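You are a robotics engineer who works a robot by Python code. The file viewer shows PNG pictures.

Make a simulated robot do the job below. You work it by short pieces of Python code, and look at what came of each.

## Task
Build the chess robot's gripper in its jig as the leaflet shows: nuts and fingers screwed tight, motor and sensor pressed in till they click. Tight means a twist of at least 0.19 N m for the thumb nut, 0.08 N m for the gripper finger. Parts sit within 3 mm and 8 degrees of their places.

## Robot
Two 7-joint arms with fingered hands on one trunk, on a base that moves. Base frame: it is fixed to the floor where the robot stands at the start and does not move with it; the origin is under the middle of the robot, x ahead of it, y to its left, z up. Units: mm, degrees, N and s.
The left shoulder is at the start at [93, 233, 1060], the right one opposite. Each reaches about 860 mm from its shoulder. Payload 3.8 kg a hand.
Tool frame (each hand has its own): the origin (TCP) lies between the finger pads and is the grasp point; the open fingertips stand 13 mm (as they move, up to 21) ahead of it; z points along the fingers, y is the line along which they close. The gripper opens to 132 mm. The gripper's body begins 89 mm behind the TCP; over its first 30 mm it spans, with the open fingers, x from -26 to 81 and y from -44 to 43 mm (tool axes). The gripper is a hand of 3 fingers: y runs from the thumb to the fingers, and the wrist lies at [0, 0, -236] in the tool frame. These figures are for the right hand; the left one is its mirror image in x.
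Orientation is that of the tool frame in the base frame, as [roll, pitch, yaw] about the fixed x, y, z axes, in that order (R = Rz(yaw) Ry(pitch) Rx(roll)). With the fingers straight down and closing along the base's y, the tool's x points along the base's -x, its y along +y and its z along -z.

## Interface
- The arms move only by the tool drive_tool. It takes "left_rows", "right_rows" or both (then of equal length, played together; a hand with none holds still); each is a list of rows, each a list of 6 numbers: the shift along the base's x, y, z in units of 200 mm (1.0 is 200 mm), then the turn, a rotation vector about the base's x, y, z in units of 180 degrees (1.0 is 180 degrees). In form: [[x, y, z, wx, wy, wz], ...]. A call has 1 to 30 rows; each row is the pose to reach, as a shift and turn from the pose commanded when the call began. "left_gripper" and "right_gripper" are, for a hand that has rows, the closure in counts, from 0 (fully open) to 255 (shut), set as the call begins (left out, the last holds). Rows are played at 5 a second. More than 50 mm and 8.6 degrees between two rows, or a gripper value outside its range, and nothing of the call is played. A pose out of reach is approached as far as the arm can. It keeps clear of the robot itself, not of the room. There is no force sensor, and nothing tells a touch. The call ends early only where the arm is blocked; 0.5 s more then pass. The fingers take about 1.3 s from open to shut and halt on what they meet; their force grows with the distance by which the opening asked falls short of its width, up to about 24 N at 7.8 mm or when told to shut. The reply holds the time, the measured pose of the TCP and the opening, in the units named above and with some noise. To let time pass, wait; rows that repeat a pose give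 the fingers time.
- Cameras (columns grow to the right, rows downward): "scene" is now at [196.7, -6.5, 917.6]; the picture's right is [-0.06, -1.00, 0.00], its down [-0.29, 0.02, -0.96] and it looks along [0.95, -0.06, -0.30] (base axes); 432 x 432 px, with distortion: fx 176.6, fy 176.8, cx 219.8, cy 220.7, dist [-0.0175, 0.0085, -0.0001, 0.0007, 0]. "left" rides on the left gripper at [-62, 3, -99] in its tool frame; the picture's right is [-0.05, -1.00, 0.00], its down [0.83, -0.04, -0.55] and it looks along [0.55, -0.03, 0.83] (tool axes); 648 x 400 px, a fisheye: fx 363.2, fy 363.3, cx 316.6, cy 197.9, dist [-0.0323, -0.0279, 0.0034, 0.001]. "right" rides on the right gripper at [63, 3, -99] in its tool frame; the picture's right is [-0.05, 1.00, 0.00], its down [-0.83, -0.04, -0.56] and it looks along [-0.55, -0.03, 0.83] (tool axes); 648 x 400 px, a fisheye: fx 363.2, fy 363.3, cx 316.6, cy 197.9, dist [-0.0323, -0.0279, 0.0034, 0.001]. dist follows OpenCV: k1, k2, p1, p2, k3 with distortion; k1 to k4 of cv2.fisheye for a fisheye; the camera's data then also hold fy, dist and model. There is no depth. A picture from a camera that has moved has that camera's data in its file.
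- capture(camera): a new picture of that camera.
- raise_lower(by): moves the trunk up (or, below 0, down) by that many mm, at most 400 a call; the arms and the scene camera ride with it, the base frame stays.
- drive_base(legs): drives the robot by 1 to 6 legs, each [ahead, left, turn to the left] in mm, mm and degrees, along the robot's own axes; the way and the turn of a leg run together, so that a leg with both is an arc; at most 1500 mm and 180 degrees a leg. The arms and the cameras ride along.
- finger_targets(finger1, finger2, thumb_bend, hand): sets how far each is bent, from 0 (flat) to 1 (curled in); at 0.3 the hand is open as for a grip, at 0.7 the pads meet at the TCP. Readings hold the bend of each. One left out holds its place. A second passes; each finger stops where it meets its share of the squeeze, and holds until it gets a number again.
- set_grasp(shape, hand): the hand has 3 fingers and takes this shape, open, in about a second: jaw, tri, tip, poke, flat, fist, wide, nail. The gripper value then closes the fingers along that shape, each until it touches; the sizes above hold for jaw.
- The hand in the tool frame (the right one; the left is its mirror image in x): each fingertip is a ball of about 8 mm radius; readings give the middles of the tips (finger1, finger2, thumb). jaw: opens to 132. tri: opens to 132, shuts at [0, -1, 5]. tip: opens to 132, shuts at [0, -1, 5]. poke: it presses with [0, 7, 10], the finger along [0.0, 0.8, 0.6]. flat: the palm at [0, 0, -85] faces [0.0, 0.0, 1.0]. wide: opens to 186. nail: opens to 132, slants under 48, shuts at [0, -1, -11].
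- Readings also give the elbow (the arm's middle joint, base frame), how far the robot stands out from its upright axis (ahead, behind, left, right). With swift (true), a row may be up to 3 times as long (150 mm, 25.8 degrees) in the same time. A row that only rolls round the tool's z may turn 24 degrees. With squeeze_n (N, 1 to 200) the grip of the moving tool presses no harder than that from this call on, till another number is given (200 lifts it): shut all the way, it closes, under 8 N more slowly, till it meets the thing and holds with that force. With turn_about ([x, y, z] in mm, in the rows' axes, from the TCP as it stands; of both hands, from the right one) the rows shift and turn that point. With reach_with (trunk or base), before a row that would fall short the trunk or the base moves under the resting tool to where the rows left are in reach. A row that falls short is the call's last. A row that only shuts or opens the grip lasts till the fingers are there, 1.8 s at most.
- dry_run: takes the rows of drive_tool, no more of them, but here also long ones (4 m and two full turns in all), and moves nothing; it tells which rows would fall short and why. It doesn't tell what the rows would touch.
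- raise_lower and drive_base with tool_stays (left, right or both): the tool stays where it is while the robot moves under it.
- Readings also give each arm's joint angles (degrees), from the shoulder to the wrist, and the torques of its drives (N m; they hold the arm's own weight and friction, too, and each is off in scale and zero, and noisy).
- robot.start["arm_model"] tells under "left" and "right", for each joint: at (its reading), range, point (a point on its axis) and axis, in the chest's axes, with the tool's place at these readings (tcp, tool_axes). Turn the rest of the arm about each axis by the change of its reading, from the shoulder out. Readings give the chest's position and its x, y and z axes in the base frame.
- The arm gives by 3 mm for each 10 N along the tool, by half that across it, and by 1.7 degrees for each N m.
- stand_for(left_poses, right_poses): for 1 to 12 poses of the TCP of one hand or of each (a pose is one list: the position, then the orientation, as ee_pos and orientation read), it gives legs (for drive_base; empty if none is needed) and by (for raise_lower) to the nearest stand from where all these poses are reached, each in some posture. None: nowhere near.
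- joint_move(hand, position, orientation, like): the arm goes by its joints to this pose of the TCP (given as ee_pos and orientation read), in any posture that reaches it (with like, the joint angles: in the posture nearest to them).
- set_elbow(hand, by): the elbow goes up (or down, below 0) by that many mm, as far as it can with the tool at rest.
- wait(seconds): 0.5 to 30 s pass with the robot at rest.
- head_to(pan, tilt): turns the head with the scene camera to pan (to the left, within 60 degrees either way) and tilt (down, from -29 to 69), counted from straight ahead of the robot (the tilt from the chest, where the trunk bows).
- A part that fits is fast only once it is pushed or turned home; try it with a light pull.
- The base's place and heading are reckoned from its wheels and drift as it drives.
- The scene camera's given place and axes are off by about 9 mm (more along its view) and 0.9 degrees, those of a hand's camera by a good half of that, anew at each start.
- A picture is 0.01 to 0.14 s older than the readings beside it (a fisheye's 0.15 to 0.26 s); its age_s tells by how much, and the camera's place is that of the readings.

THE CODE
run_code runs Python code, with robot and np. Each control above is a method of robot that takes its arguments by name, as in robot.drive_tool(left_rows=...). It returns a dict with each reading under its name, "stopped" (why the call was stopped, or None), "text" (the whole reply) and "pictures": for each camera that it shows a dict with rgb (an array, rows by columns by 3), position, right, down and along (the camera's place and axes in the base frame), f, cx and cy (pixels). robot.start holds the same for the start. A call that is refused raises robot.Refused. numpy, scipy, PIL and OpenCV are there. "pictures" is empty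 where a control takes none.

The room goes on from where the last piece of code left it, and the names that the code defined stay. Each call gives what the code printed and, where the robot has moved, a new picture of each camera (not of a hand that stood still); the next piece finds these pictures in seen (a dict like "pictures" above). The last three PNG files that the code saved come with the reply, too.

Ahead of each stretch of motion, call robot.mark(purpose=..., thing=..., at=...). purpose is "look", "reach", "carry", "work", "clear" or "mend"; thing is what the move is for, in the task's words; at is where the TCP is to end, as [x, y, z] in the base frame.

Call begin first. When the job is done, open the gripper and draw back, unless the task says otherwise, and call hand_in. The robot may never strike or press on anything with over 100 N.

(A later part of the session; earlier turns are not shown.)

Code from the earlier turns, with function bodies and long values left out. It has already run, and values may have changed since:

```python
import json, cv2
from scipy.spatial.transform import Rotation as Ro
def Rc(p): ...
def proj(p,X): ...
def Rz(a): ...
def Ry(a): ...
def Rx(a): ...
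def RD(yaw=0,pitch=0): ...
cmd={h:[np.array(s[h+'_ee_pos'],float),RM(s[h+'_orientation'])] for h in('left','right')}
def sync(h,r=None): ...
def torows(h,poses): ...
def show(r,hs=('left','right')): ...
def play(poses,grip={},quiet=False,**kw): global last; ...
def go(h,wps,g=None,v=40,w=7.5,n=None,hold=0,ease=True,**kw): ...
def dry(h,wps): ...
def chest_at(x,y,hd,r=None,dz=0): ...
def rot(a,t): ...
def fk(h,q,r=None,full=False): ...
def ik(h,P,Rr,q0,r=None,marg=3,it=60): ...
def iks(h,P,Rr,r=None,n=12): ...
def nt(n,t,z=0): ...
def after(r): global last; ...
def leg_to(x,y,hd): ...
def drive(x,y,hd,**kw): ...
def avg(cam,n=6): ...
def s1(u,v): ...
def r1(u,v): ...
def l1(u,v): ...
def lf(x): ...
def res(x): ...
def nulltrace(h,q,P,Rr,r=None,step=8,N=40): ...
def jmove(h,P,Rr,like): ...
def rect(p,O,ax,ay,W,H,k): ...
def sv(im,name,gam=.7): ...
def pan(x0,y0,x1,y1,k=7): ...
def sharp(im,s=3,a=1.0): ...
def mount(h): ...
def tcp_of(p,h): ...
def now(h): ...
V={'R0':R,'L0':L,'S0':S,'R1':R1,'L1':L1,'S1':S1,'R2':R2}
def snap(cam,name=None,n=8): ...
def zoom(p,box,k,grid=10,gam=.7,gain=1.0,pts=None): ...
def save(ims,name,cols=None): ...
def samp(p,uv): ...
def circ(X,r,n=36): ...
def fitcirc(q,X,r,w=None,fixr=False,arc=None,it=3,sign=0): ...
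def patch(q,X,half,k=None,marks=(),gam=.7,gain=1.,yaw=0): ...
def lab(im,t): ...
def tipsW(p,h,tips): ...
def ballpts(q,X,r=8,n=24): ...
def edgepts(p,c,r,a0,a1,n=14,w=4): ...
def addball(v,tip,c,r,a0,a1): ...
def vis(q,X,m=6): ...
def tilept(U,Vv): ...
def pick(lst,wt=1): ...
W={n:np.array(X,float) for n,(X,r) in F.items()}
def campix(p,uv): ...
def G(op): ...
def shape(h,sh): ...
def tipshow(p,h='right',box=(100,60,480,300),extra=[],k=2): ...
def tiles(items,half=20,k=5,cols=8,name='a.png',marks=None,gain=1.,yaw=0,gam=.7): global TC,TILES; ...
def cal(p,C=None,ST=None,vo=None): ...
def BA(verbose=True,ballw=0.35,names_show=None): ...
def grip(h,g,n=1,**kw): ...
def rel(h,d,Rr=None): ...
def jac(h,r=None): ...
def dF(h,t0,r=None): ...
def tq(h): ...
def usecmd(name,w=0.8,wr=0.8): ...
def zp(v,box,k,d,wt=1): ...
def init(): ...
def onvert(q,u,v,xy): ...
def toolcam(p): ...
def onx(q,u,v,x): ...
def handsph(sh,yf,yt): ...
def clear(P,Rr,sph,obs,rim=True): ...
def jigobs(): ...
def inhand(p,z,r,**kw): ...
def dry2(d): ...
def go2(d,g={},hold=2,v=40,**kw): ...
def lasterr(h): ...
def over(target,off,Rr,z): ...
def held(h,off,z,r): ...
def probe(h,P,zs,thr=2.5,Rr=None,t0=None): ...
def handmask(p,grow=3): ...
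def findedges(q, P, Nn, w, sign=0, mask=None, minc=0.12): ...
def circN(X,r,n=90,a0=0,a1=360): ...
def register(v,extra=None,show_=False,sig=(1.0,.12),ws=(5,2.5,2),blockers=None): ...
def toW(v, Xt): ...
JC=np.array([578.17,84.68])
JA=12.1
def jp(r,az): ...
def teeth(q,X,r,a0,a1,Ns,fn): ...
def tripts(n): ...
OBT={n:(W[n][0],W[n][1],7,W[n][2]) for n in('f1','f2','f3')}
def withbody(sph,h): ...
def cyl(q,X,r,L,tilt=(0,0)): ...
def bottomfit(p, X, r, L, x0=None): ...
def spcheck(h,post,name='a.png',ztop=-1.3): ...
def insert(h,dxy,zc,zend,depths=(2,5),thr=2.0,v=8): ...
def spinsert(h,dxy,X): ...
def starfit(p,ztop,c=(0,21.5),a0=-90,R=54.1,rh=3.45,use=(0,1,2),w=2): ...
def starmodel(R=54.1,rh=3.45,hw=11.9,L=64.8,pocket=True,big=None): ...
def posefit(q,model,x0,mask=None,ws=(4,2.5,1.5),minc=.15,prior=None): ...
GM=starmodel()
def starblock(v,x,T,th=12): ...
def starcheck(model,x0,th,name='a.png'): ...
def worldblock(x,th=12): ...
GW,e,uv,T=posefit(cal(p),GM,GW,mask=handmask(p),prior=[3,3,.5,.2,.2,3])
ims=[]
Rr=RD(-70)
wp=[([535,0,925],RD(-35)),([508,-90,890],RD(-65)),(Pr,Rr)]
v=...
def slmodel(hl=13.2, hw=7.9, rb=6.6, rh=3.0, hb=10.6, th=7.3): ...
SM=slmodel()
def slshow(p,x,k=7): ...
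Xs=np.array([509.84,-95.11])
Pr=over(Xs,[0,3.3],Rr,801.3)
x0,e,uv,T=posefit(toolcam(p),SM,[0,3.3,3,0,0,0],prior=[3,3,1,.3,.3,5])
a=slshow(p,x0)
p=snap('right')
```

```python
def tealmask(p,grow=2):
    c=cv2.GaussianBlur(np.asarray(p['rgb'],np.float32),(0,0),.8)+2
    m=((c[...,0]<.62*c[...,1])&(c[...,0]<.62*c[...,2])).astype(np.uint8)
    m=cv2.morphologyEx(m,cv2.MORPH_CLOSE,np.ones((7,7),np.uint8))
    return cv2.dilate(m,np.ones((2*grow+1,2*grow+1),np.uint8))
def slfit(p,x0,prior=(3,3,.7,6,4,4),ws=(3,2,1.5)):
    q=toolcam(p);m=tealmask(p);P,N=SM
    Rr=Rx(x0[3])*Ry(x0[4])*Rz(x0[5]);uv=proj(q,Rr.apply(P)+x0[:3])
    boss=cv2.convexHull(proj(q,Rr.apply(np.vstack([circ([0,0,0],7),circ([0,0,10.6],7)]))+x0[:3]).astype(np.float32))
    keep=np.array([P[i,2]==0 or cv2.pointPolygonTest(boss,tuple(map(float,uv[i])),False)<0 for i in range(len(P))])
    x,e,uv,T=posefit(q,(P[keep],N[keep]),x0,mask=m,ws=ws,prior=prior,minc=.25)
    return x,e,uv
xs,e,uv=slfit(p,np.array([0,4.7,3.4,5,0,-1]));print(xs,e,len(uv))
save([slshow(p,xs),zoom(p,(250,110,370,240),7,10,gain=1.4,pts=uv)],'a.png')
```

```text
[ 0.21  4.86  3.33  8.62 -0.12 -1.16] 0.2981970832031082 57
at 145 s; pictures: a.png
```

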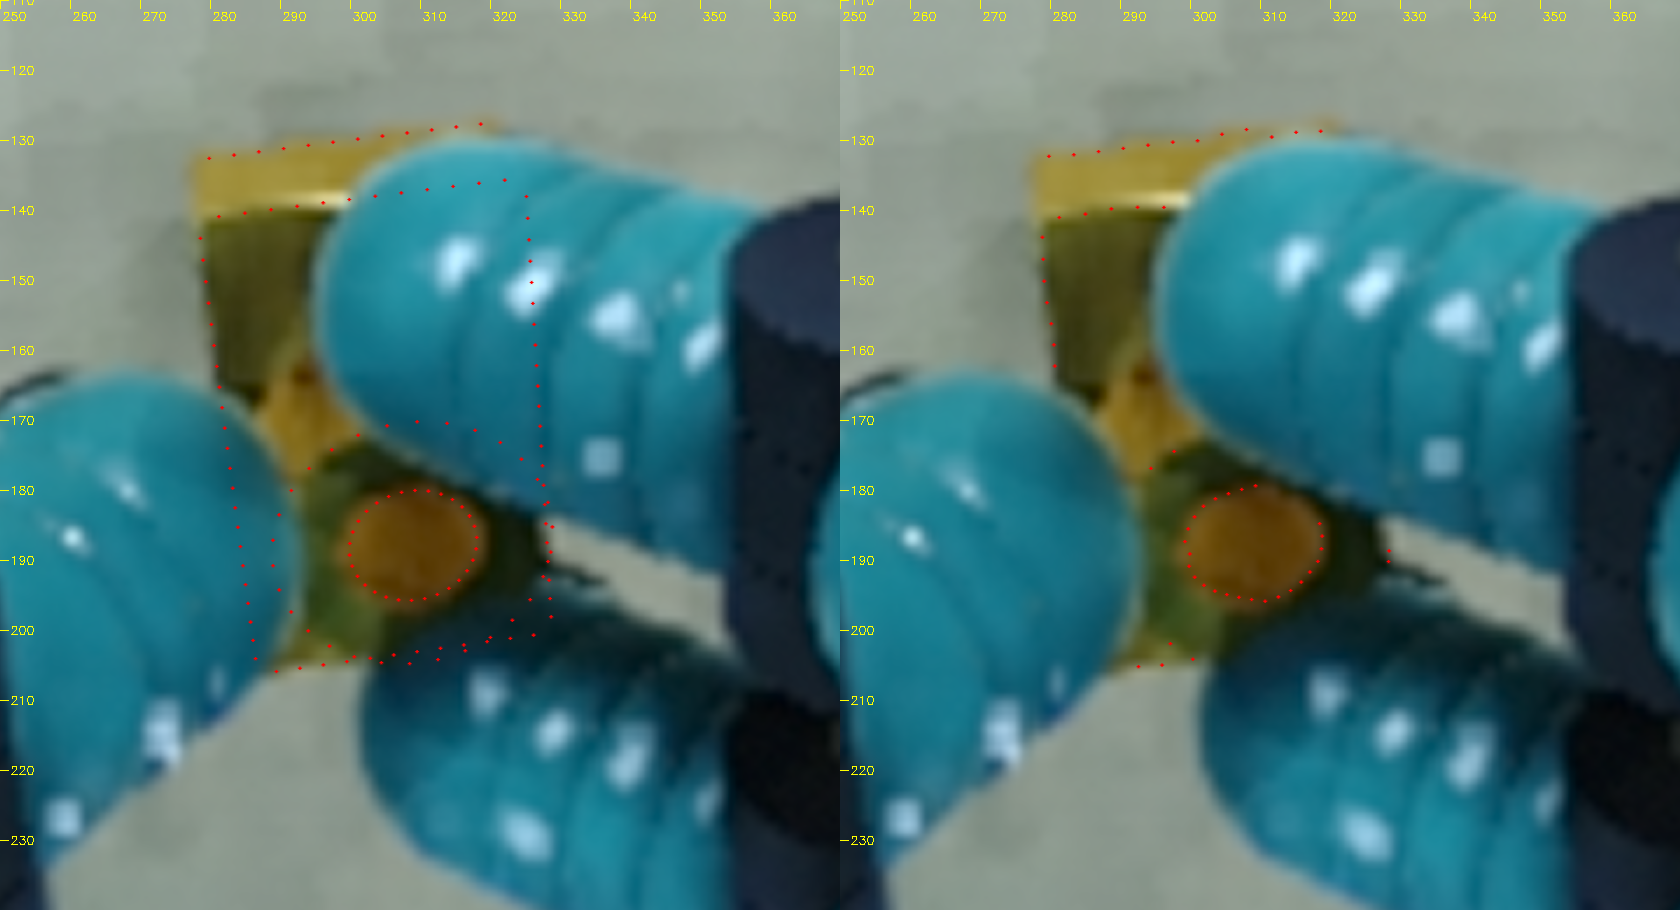

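```python
BIAS=np.array([0,0,0,1.25,-.25,0])
def objR(x): x=x-BIAS;return Rx(x[3])*Ry(x[4])*Rz(x[5])
def slbottom(x): return x[:3]+(Rx(x[3])*Ry(x[4])*Rz(x[5])).apply([0,0,17.9])
def slpose(x,target,yaw):
    Rh=RD(yaw)*objR(x).inv();return np.array(target)-Rh.apply(slbottom(x)),Rh
GW=np.array([578.1,84.1,855.9,0,0,12.15])
def pocket(a,G_=None):
    G_=GW if G_ is None else G_;return G_[:3]+Rz(G_[5]+a).apply([29.4,0,0])
def guidemodel():
    P=[];N=[]
    for k in range(3):
        Z=Rz(120*k);p=[];n=[]
        for s_ in(1,-1):
            x=np.linspace(12,63,24);p.append(np.stack([x,0*x+s_*11.9,0*x],1));n.append(np.tile([0,s_,0],(24,1)))
        y=np.linspace(-10,10,10);p.append(np.stack([0*y+64.8,y,0*y],1));n.append(np.tile([1,0,0],(10,1)))
        P.append(Z.apply(np.vstack(p)));N.append(Z.apply(np.vstack(n)))
    return np.vstack(P),np.vstack(N)
GM2=guidemodel()
def guidefit(v,blockers=()):
    p=V[v];q=cal(p);m=handmask(p,2)
    for B in blockers: cv2.fillConvexPoly(m,cv2.convexHull(np.clip(proj(q,B),-2000,2000).astype(np.int32)),1)
    P,N=GM2;Pw=Rz(GW[5]).apply(P)+GW[:3];Nw=Rz(GW[5]).apply(N)
    sil=((q['position']-Pw)*Nw).sum(1)<0      # true silhouette edges only
    x,e,uv,T=posefit(q,(P[sil],N[sil]),GW,mask=m,prior=[3,3,.15,.03,.03,2],minc=.3,ws=(3,2,1.5));return x,e,uv
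def pocketpts(a,G_,hl=14.2,hw=8.45):
    c=pocket(a,G_);t=np.linspace(-1,1,9);pts=[[hl*u,s_*hw,0] for u in t for s_ in(1,-1)]+[[s_*hl,hw*u,0] for u in t[1:-1] for s_ in(1,-1)]
    return c+Rz(G_[5]+a).apply(pts)
def slcheck(xs,a,name='a.png'):
    p=snap('right');v=p['name'];usecmd(v,.6,.5)
    xs,e,uv=slfit(p,xs);print('in hand',xs,e,len(uv))
    blk=[toW(v,np.array([[i,j,k] for i in(-15,15) for j in(-7,14) for k in(2,23)],float))]
    register(v,blockers=blk+worldblock(GW))
    G_,e,uvg=guidefit(v,blk);print('guide',G_,e,len(uvg))
    b=toW(v,slbottom(xs));Rw=Ro.from_matrix(Rc(cal(p))@Rc(toolcam(p)).T)*objR(xs)
    ax=Rw.apply([1,0,0]);dyaw=((G_[5]+a)-np.degrees(np.arctan2(ax[1],ax[0]))+90)%180-90
    d=pocket(a,G_)-b;print('bottom',b,'pocket',pocket(a,G_),'d',d,'along/across',Rz(-G_[5]-a).apply(d)[:2],'dyaw',dyaw,'axis',np.degrees(Rw.apply([0,0,1])[:2]))
    Rr=Rx(xs[3])*Ry(xs[4])*Rz(xs[5])
    save([zoom(p,(240,60,380,230),6,10,gain=1.4,pts=np.vstack([proj(toolcam(p),Rr.apply(SM[0])+xs[:3]),proj(cal(p),pocketpts(a,G_))])),zoom(p,(60,0,560,400),2,0,gain=1.4,pts=uvg)],name)
    return v,xs,d,dyaw,G_
Pp,Rp=slpose(xs,pocket(120)+[0,0,20],-47.9)
wp=[rel('right',[0,0,45]),([520,-20,915],RD(-60)),(Pp+[0,-10,18],Rp),(Pp,Rp)]
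if dry2({'right':wp}):
    go('right',wp,v=25,hold=2)
    v,xs,d,dyaw,G_=slcheck(xs,120)
```

```text
every row is in reach
t 148.3 stopped None
  right [554.5, 103.1, 896.8] [172.7, 0.0, 130.8] open 4.5 q [131.6, 30.8, -78.1, 101.1, 97.0, -84.6, 71.4] err [-0.28  0.48  0.33]
R39 tcp [554.2  104.64 895.14] err [-0.58  2.02 -1.33] rot err [-0.02  0.13 -0.15] tips [[11.8, 7.9, 4.7], [-11.9, 9.1, 3.2], [0.4, -9.8, 3.3]] 4.5
in hand [ 0.74  5.21  2.42  7.31  0.21 -2.68] 0.2253358587324349 56
R39 reg [-0.4  -1.07  0.64  0.01 -0.03 -0.01] n 124 med px 0.24
guide [576.76  85.39 859.27  -0.     0.    12.31] 0.05358338832324079 46
bottom [557.83 106.52 876.96] pocket [556.97 107.13 859.27] d [ -0.86   0.61 -17.69] along/across [1.03 0.22] dyaw -1.2298818672493326 axis [0.74 1.1 ]
at 148 s; pictures: scene, right, a.png
```

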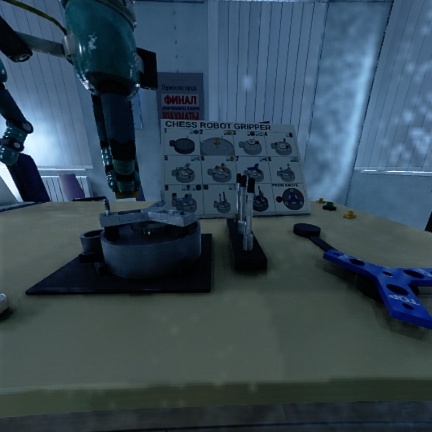

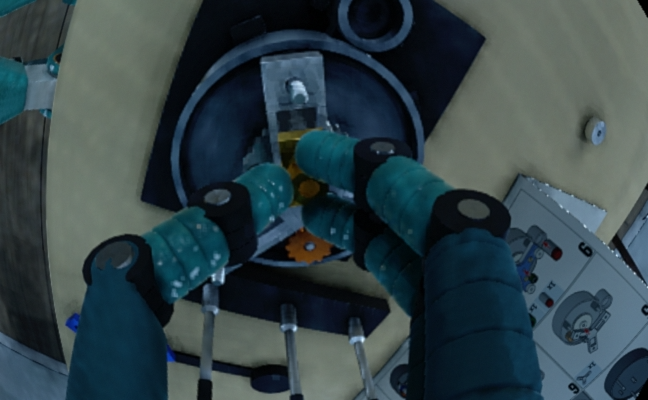

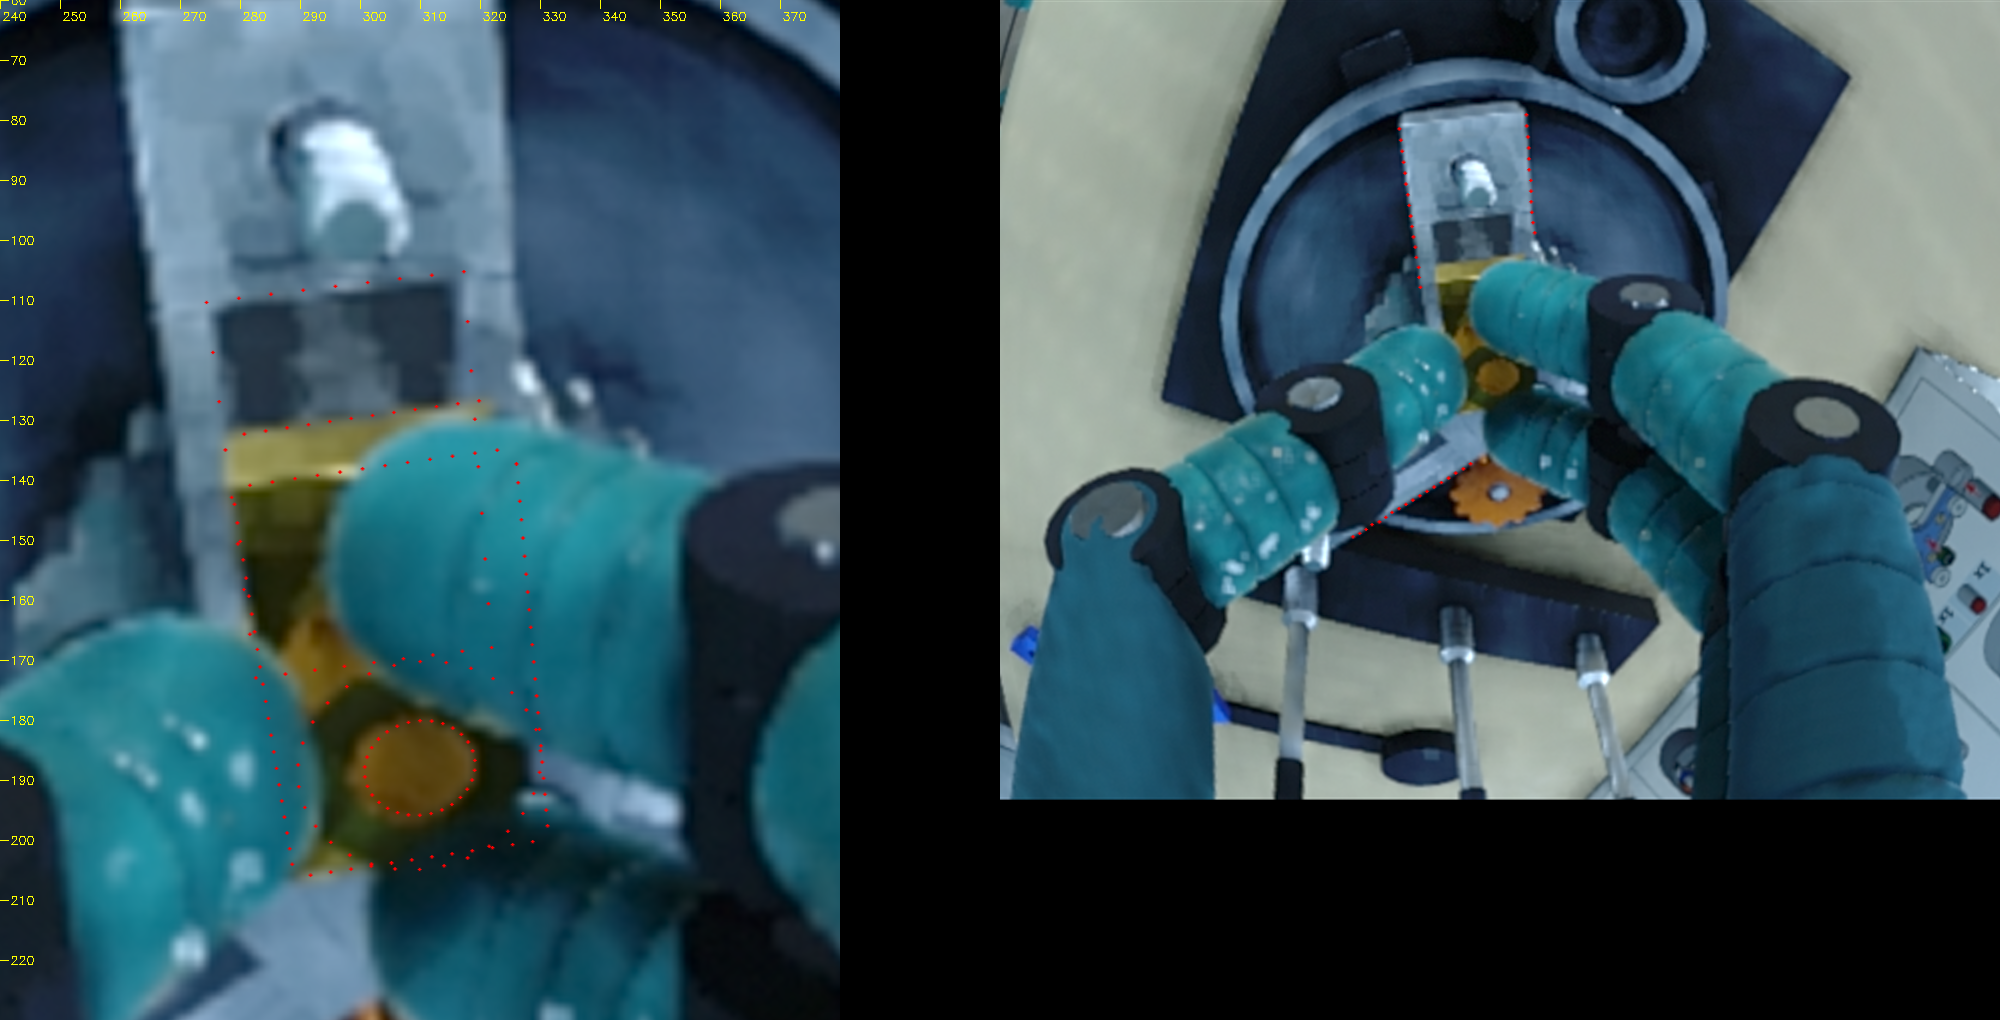

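```python
def rlsq(f,x,sig,x0,c=.5,it=6):
    x=np.array(x,float)
    for i in range(it):
        e=f(x);J=np.stack([(f(x+1e-3*d)-e)/1e-3 for d in np.eye(len(x))],1);w=1/(1+(e/c)**2)/.6**2
        Pm=np.diag(1/np.array(sig,float)**2);x=x-np.linalg.solve(J.T@(J*w[:,None])+Pm,J.T@(w*e)+Pm@(x-x0))
    return x,f(x)
def posefit(q,model,x0,mask=None,ws=(4,2.5,1.5),minc=.15,prior=None,xp=None):
    P,N=model;x=np.array(x0,float);prior=[50]*6 if prior is None else prior;xp=np.array(x0 if xp is None else xp,float)
    def T(x): Rr=Rx(x[3])*Ry(x[4])*Rz(x[5]);return Rr.apply(P)+x[:3],Rr.apply(N)
    for w in ws:
        uv,n,ok,st=findedges(q,*T(x),w,mask=mask,minc=minc)
        x,e=rlsq(lambda y:((proj(q,T(y)[0])-uv)*n).sum(1)[ok],x,prior,xp)
    return x,np.median(np.abs(e)),uv[ok],T
GM2=(GM2[0]+GM2[1]*.12,GM2[1])
def guidefit(v,blockers=()):
    p=V[v];q=cal(p);m=handmask(p,2)
    for B in blockers: cv2.fillConvexPoly(m,cv2.convexHull(np.clip(proj(q,B),-2000,2000).astype(np.int32)),1)
    P,N=GM2;Pw=Rz(GW[5]).apply(P)+GW[:3];Nw=Rz(GW[5]).apply(N)
    sil=((q['position']-Pw)*Nw).sum(1)<0
    x,e,uv,T=posefit(q,(P[sil],N[sil]),GW,mask=m,prior=[.6,.6,.05,.02,.02,.5],minc=.3,ws=(3,2,1.5));return x,e,uv
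print('table',posefit(toolcam(V['R37']),SM,[0,3.3,3,0,0,0],prior=[3,3,.5,3,3,5])[:2],slfit(V['R37'],np.array([.3,3.6,3.3,0,0,0]))[:2])
for u in('R38','R39'): print(u,slfit(V[u],np.array([0.2,4.9,3.3,8,0,-1]),prior=(3,3,.4,4,2,4))[:2])
print('R35',guidefit('R35')[:2])
v,xs,d,dyaw,G_=slcheck(np.array([0.2,4.9,3.3,8,0,-1]),120)
```

```text
table (array([ 0.51,  3.65,  3.12,  1.33, -0.49,  0.14]), np.float64(0.2475143363785883)) (array([ 0.39,  3.66,  3.32,  1.57, -0.17,  0.27]), np.float64(0.2444770540126482))
R38 (array([ 0.24,  4.89,  3.26,  9.3 , -0.36, -0.28]), np.float64(0.3181620348752491))
R39 (array([ 0.35,  5.09,  3.08,  7.51,  0.37, -2.19]), np.float64(0.3282363479537615))
R35 (array([578.44,  83.87, 855.91,  -0.  ,   0.  ,  12.09]), np.float64(0.2323611713308059))
R40 tcp [554.2  104.64 895.14] err [-0.58  2.02 -1.33] rot err [-0.02  0.13 -0.15] tips [[11.8, 7.9, 4.7], [-11.9, 9.1, 3.2], [0.4, -9.8, 3.3]] 4.5
in hand [ 0.52  5.13  2.75  7.36  0.35 -2.35] 0.29509723427607576 57
R40 reg [-0.4  -1.06  0.64  0.   -0.02 -0.01] n 123 med px 0.23
guide [578.49  83.67 855.91   0.     0.    12.34] 0.24319985324138702 45
bottom [557.9  106.37 876.62] pocket [558.69 105.4  855.91] d [  0.79  -0.96 -20.71] along/across [-1.25  0.06] dyaw -0.8759337738516138 axis [0.61 1.17]
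at 148 s; pictures: a.png
```

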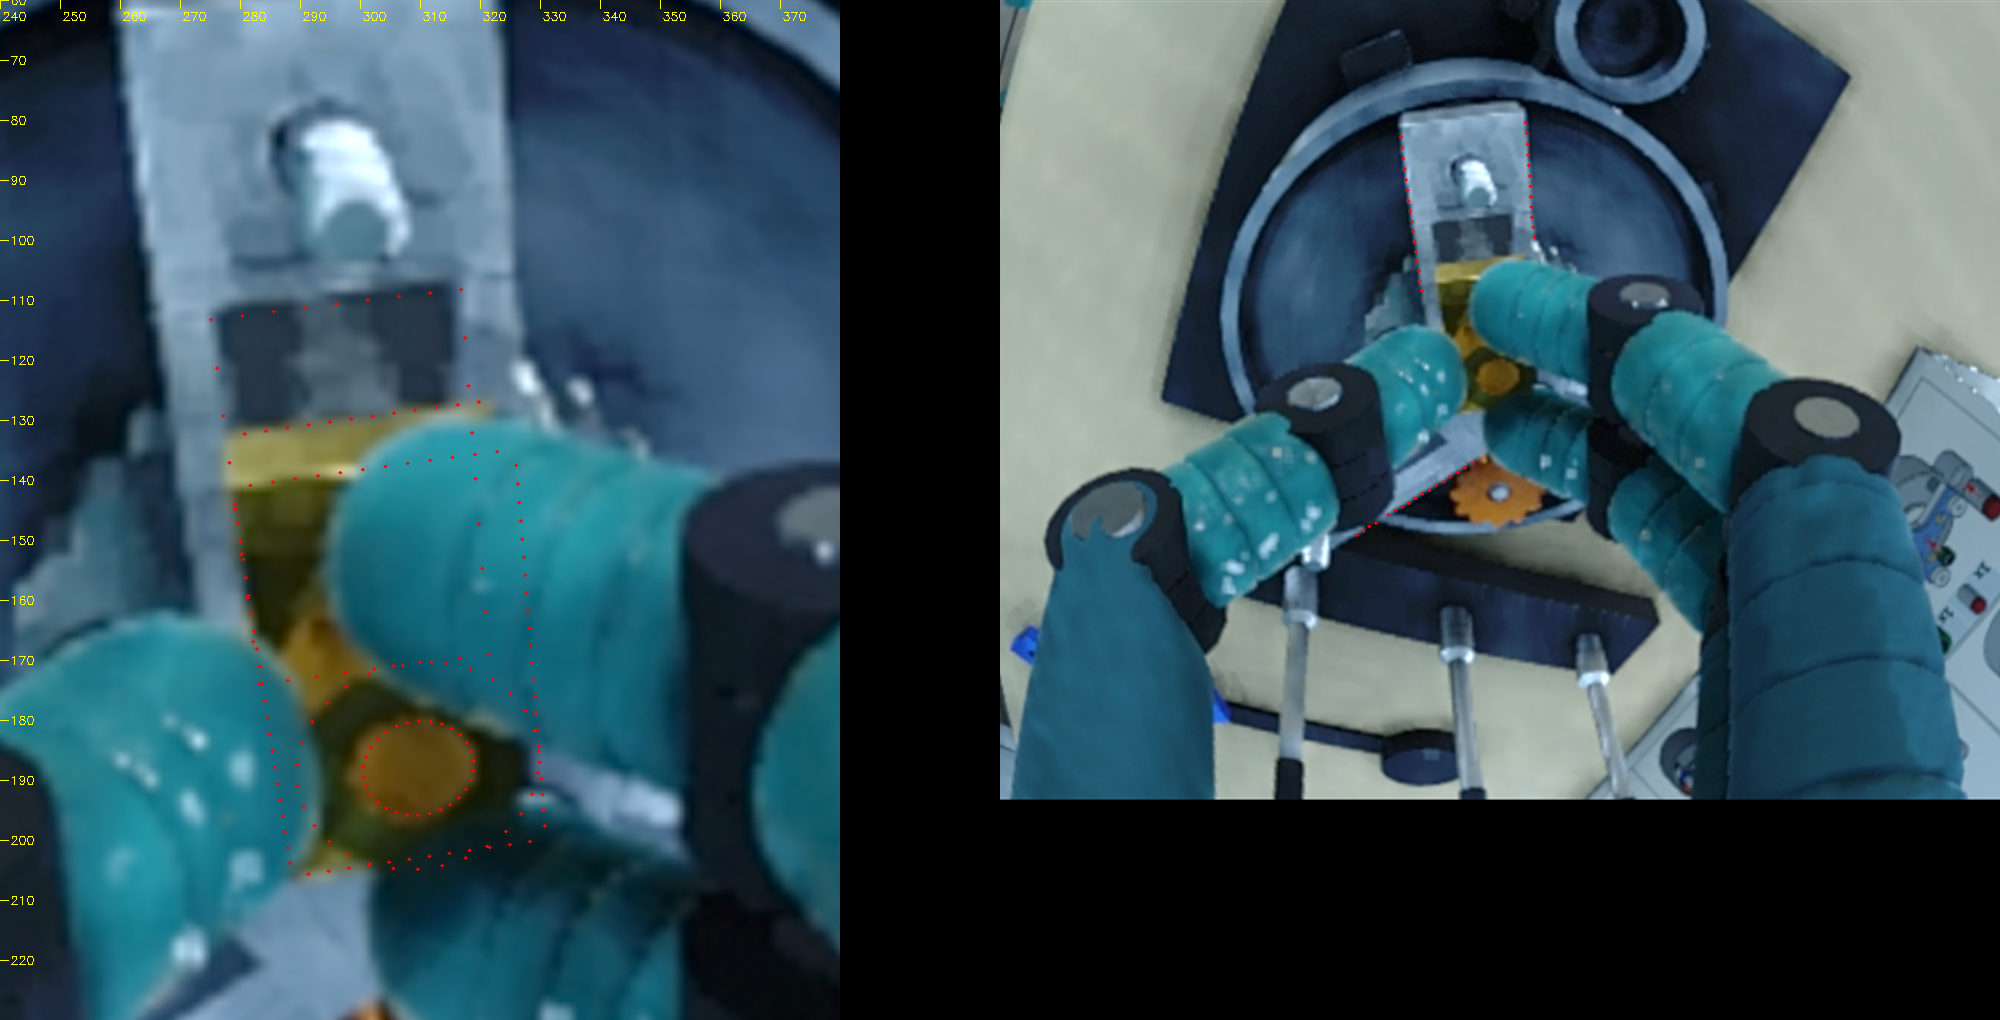

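```python
def nudge(h,d,dyaw=0,about=None,**kw):
    P,Rr=cmd[h];c=P if about is None else np.array(about,float)
    return go(h,[(c+Rz(dyaw).apply(P-c)+np.array(d,float),Rz(dyaw)*Rr)],**kw)
dd=Rz(132.2).apply([-.8,0,0])
nudge('right',[dd[0],dd[1],-19],-.4,about=toW(v,slbottom(xs)),v=7,hold=1,quiet=True);t0=tq('right')
v,xs,d,dyaw,G_=slcheck(xs,120)
```

```text
R41 tcp [554.42 102.97 877.58] err [-0.87  0.93  0.11] rot err [-0.05  0.11  0.22] tips [[11.8, 7.9, 4.7], [-11.9, 9.1, 3.2], [0.4, -9.8, 3.3]] 4.5
in hand [ 0.63  5.01  2.26  5.34  0.46 -3.27] 0.4341982132684985 46
R41 reg [-0.4  -1.17  0.44  0.11  0.04 -0.01] n 119 med px 0.23
guide [578.41  83.71 855.91  -0.     0.    12.13] 0.12447461185685336 50
bottom [558.43 105.84 858.35] pocket [558.69 105.52 855.91] d [ 0.26 -0.32 -2.44] along/across [-0.42  0.02] dyaw -1.8150558735890172 axis [2.01 2.66]
at 150 s; pictures: scene, right, a.png
```

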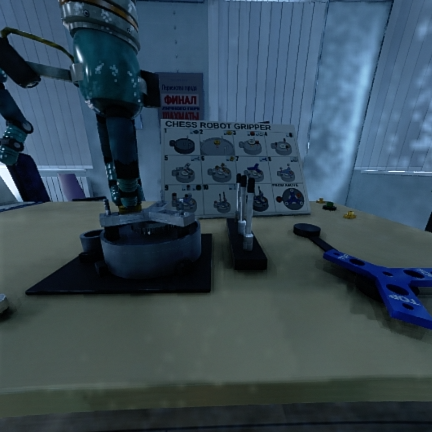

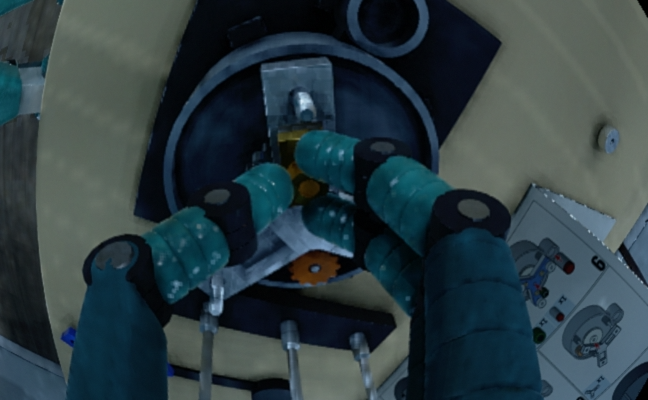

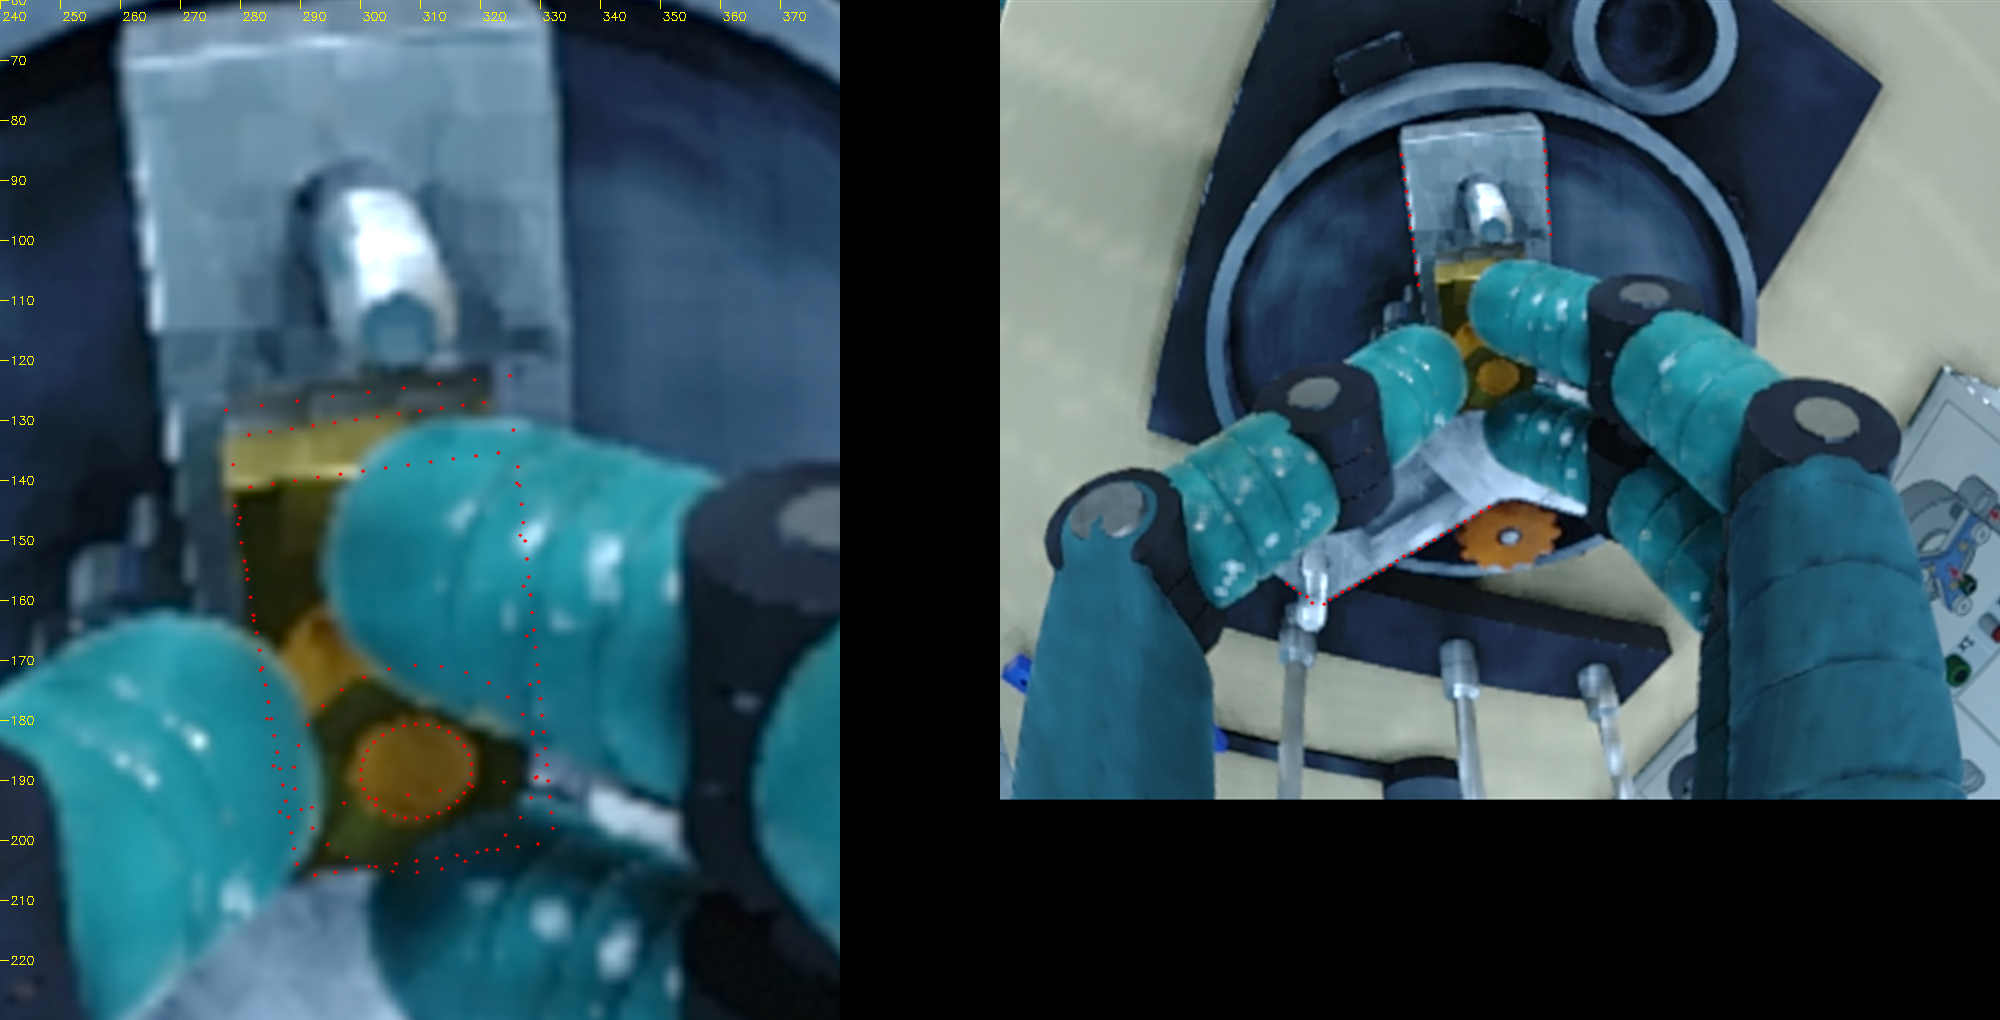

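```python
z=cmd['right'][0][2];P=cmd['right'][0].copy()
ok=probe('right',P,[z-3.2,z-5.2],t0=t0,thr=1.8)
p=snap('right');print(slfit(p,np.array([0.2,4.9,3.3,8,0,-1]))[:2]);save([slshow(V['R41'],xs),slshow(p,xs)],'a.png')
save(zoom(snap('scene'),(90,170,170,240),10,10,gain=1.5),'b.png')
```

```text
z 874.2719334036035 F 1.7 read [-0.29  0.25  1.93] cam [-0.67 -1.58 -0.34]
z 872.2719334036035 F 6.7 read [-0.49  0.15  1.63] cam [-0.04  0.52  1.05]
R42 tcp [555.25 102.57 873.32] err [-0.04  0.52  1.05] rot err [0.09 0.07 0.18] tips [[11.8, 7.9, 4.7], [-11.9, 9.1, 3.2], [-0.4, -9.1, 3.0]] 4.5
(array([-0.14,  5.07,  2.74,  9.2 ,  1.72, -0.5 ]), np.float64(0.2718323666197747))
S14
at 151 s; pictures: scene, right, a.png, b.png
```

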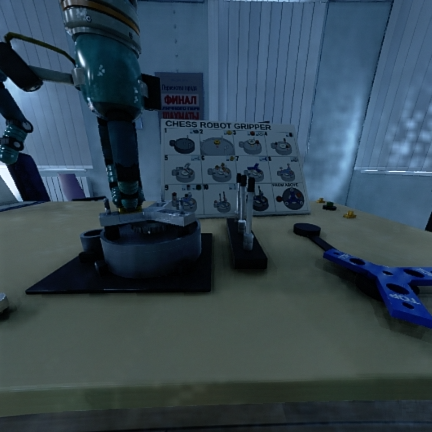

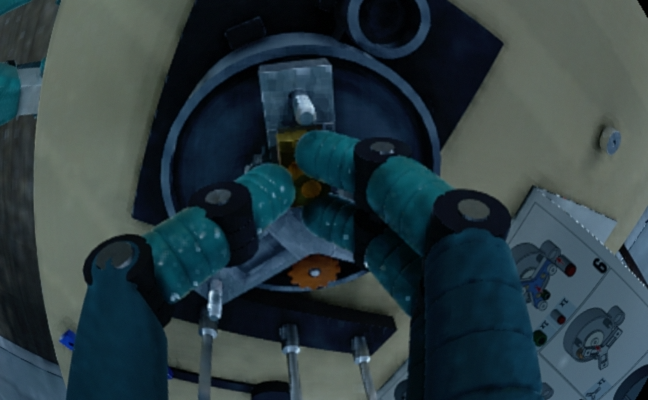

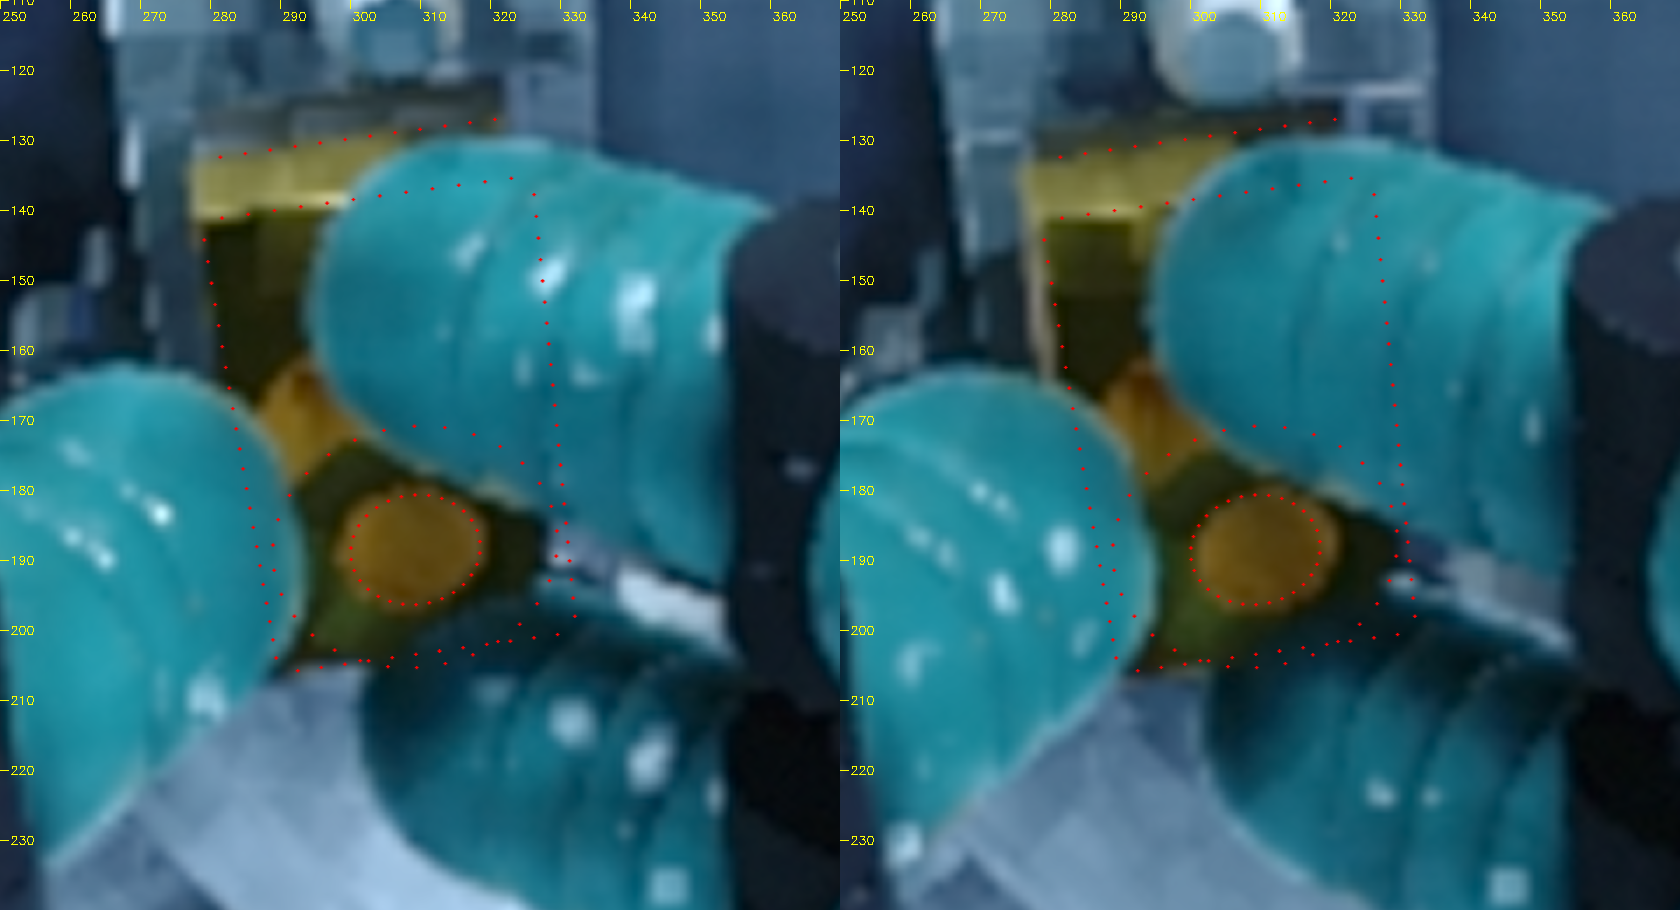

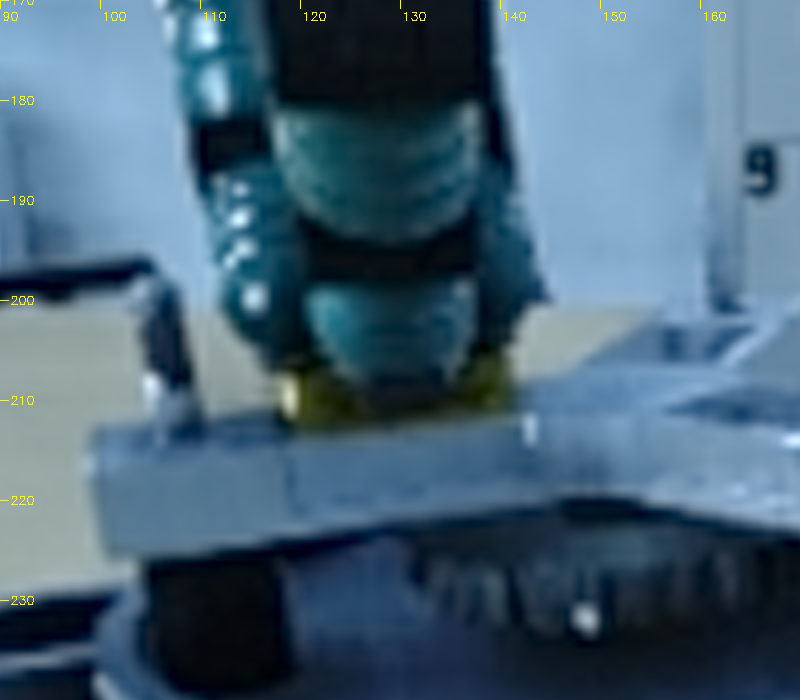

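```python
robot.mark(purpose='mend',thing='brass slider',at=[*cmd['right'][0][:2],872])
go('right',[rel('right',[0,0,3.3])],quiet=True)
dd=Rz(42.2).apply([.8,0,0]);go('right',[rel('right',dd)],quiet=True,hold=1);t0=tq('right')
v,xs,d,dyaw,G_=slcheck(np.array([0.2,4.9,3.3,8,0,-1]),120)
save(zoom(V[v],(255,105,345,175),16,5,gain=1.5),'b.png')
```

```text
R43 tcp [555.68 102.81 875.4 ] err [-0.2   0.23 -0.18] rot err [0.   0.05 0.17] tips [[12.6, 8.3, 4.9], [-12.3, 9.2, 3.8], [-0.4, -9.1, 3.0]] 4.3
in hand [ 0.4   5.38  2.71  7.61  0.64 -1.46] 0.5139739938503545 53
R43 reg [-0.05 -1.32 -0.11  0.17  0.03 -0.01] n 115 med px 0.23
guide [578.34  83.73 855.91  -0.     0.    12.14] 0.13950945297806017 52
bottom [559.58 105.77 855.34] pocket [558.61 105.53 855.91] d [-0.97 -0.25  0.57] along/across [0.47 0.88] dyaw 0.04837053724136808 axis [0.22 1.4 ]
at 152 s; pictures: scene, a.png, b.png
```

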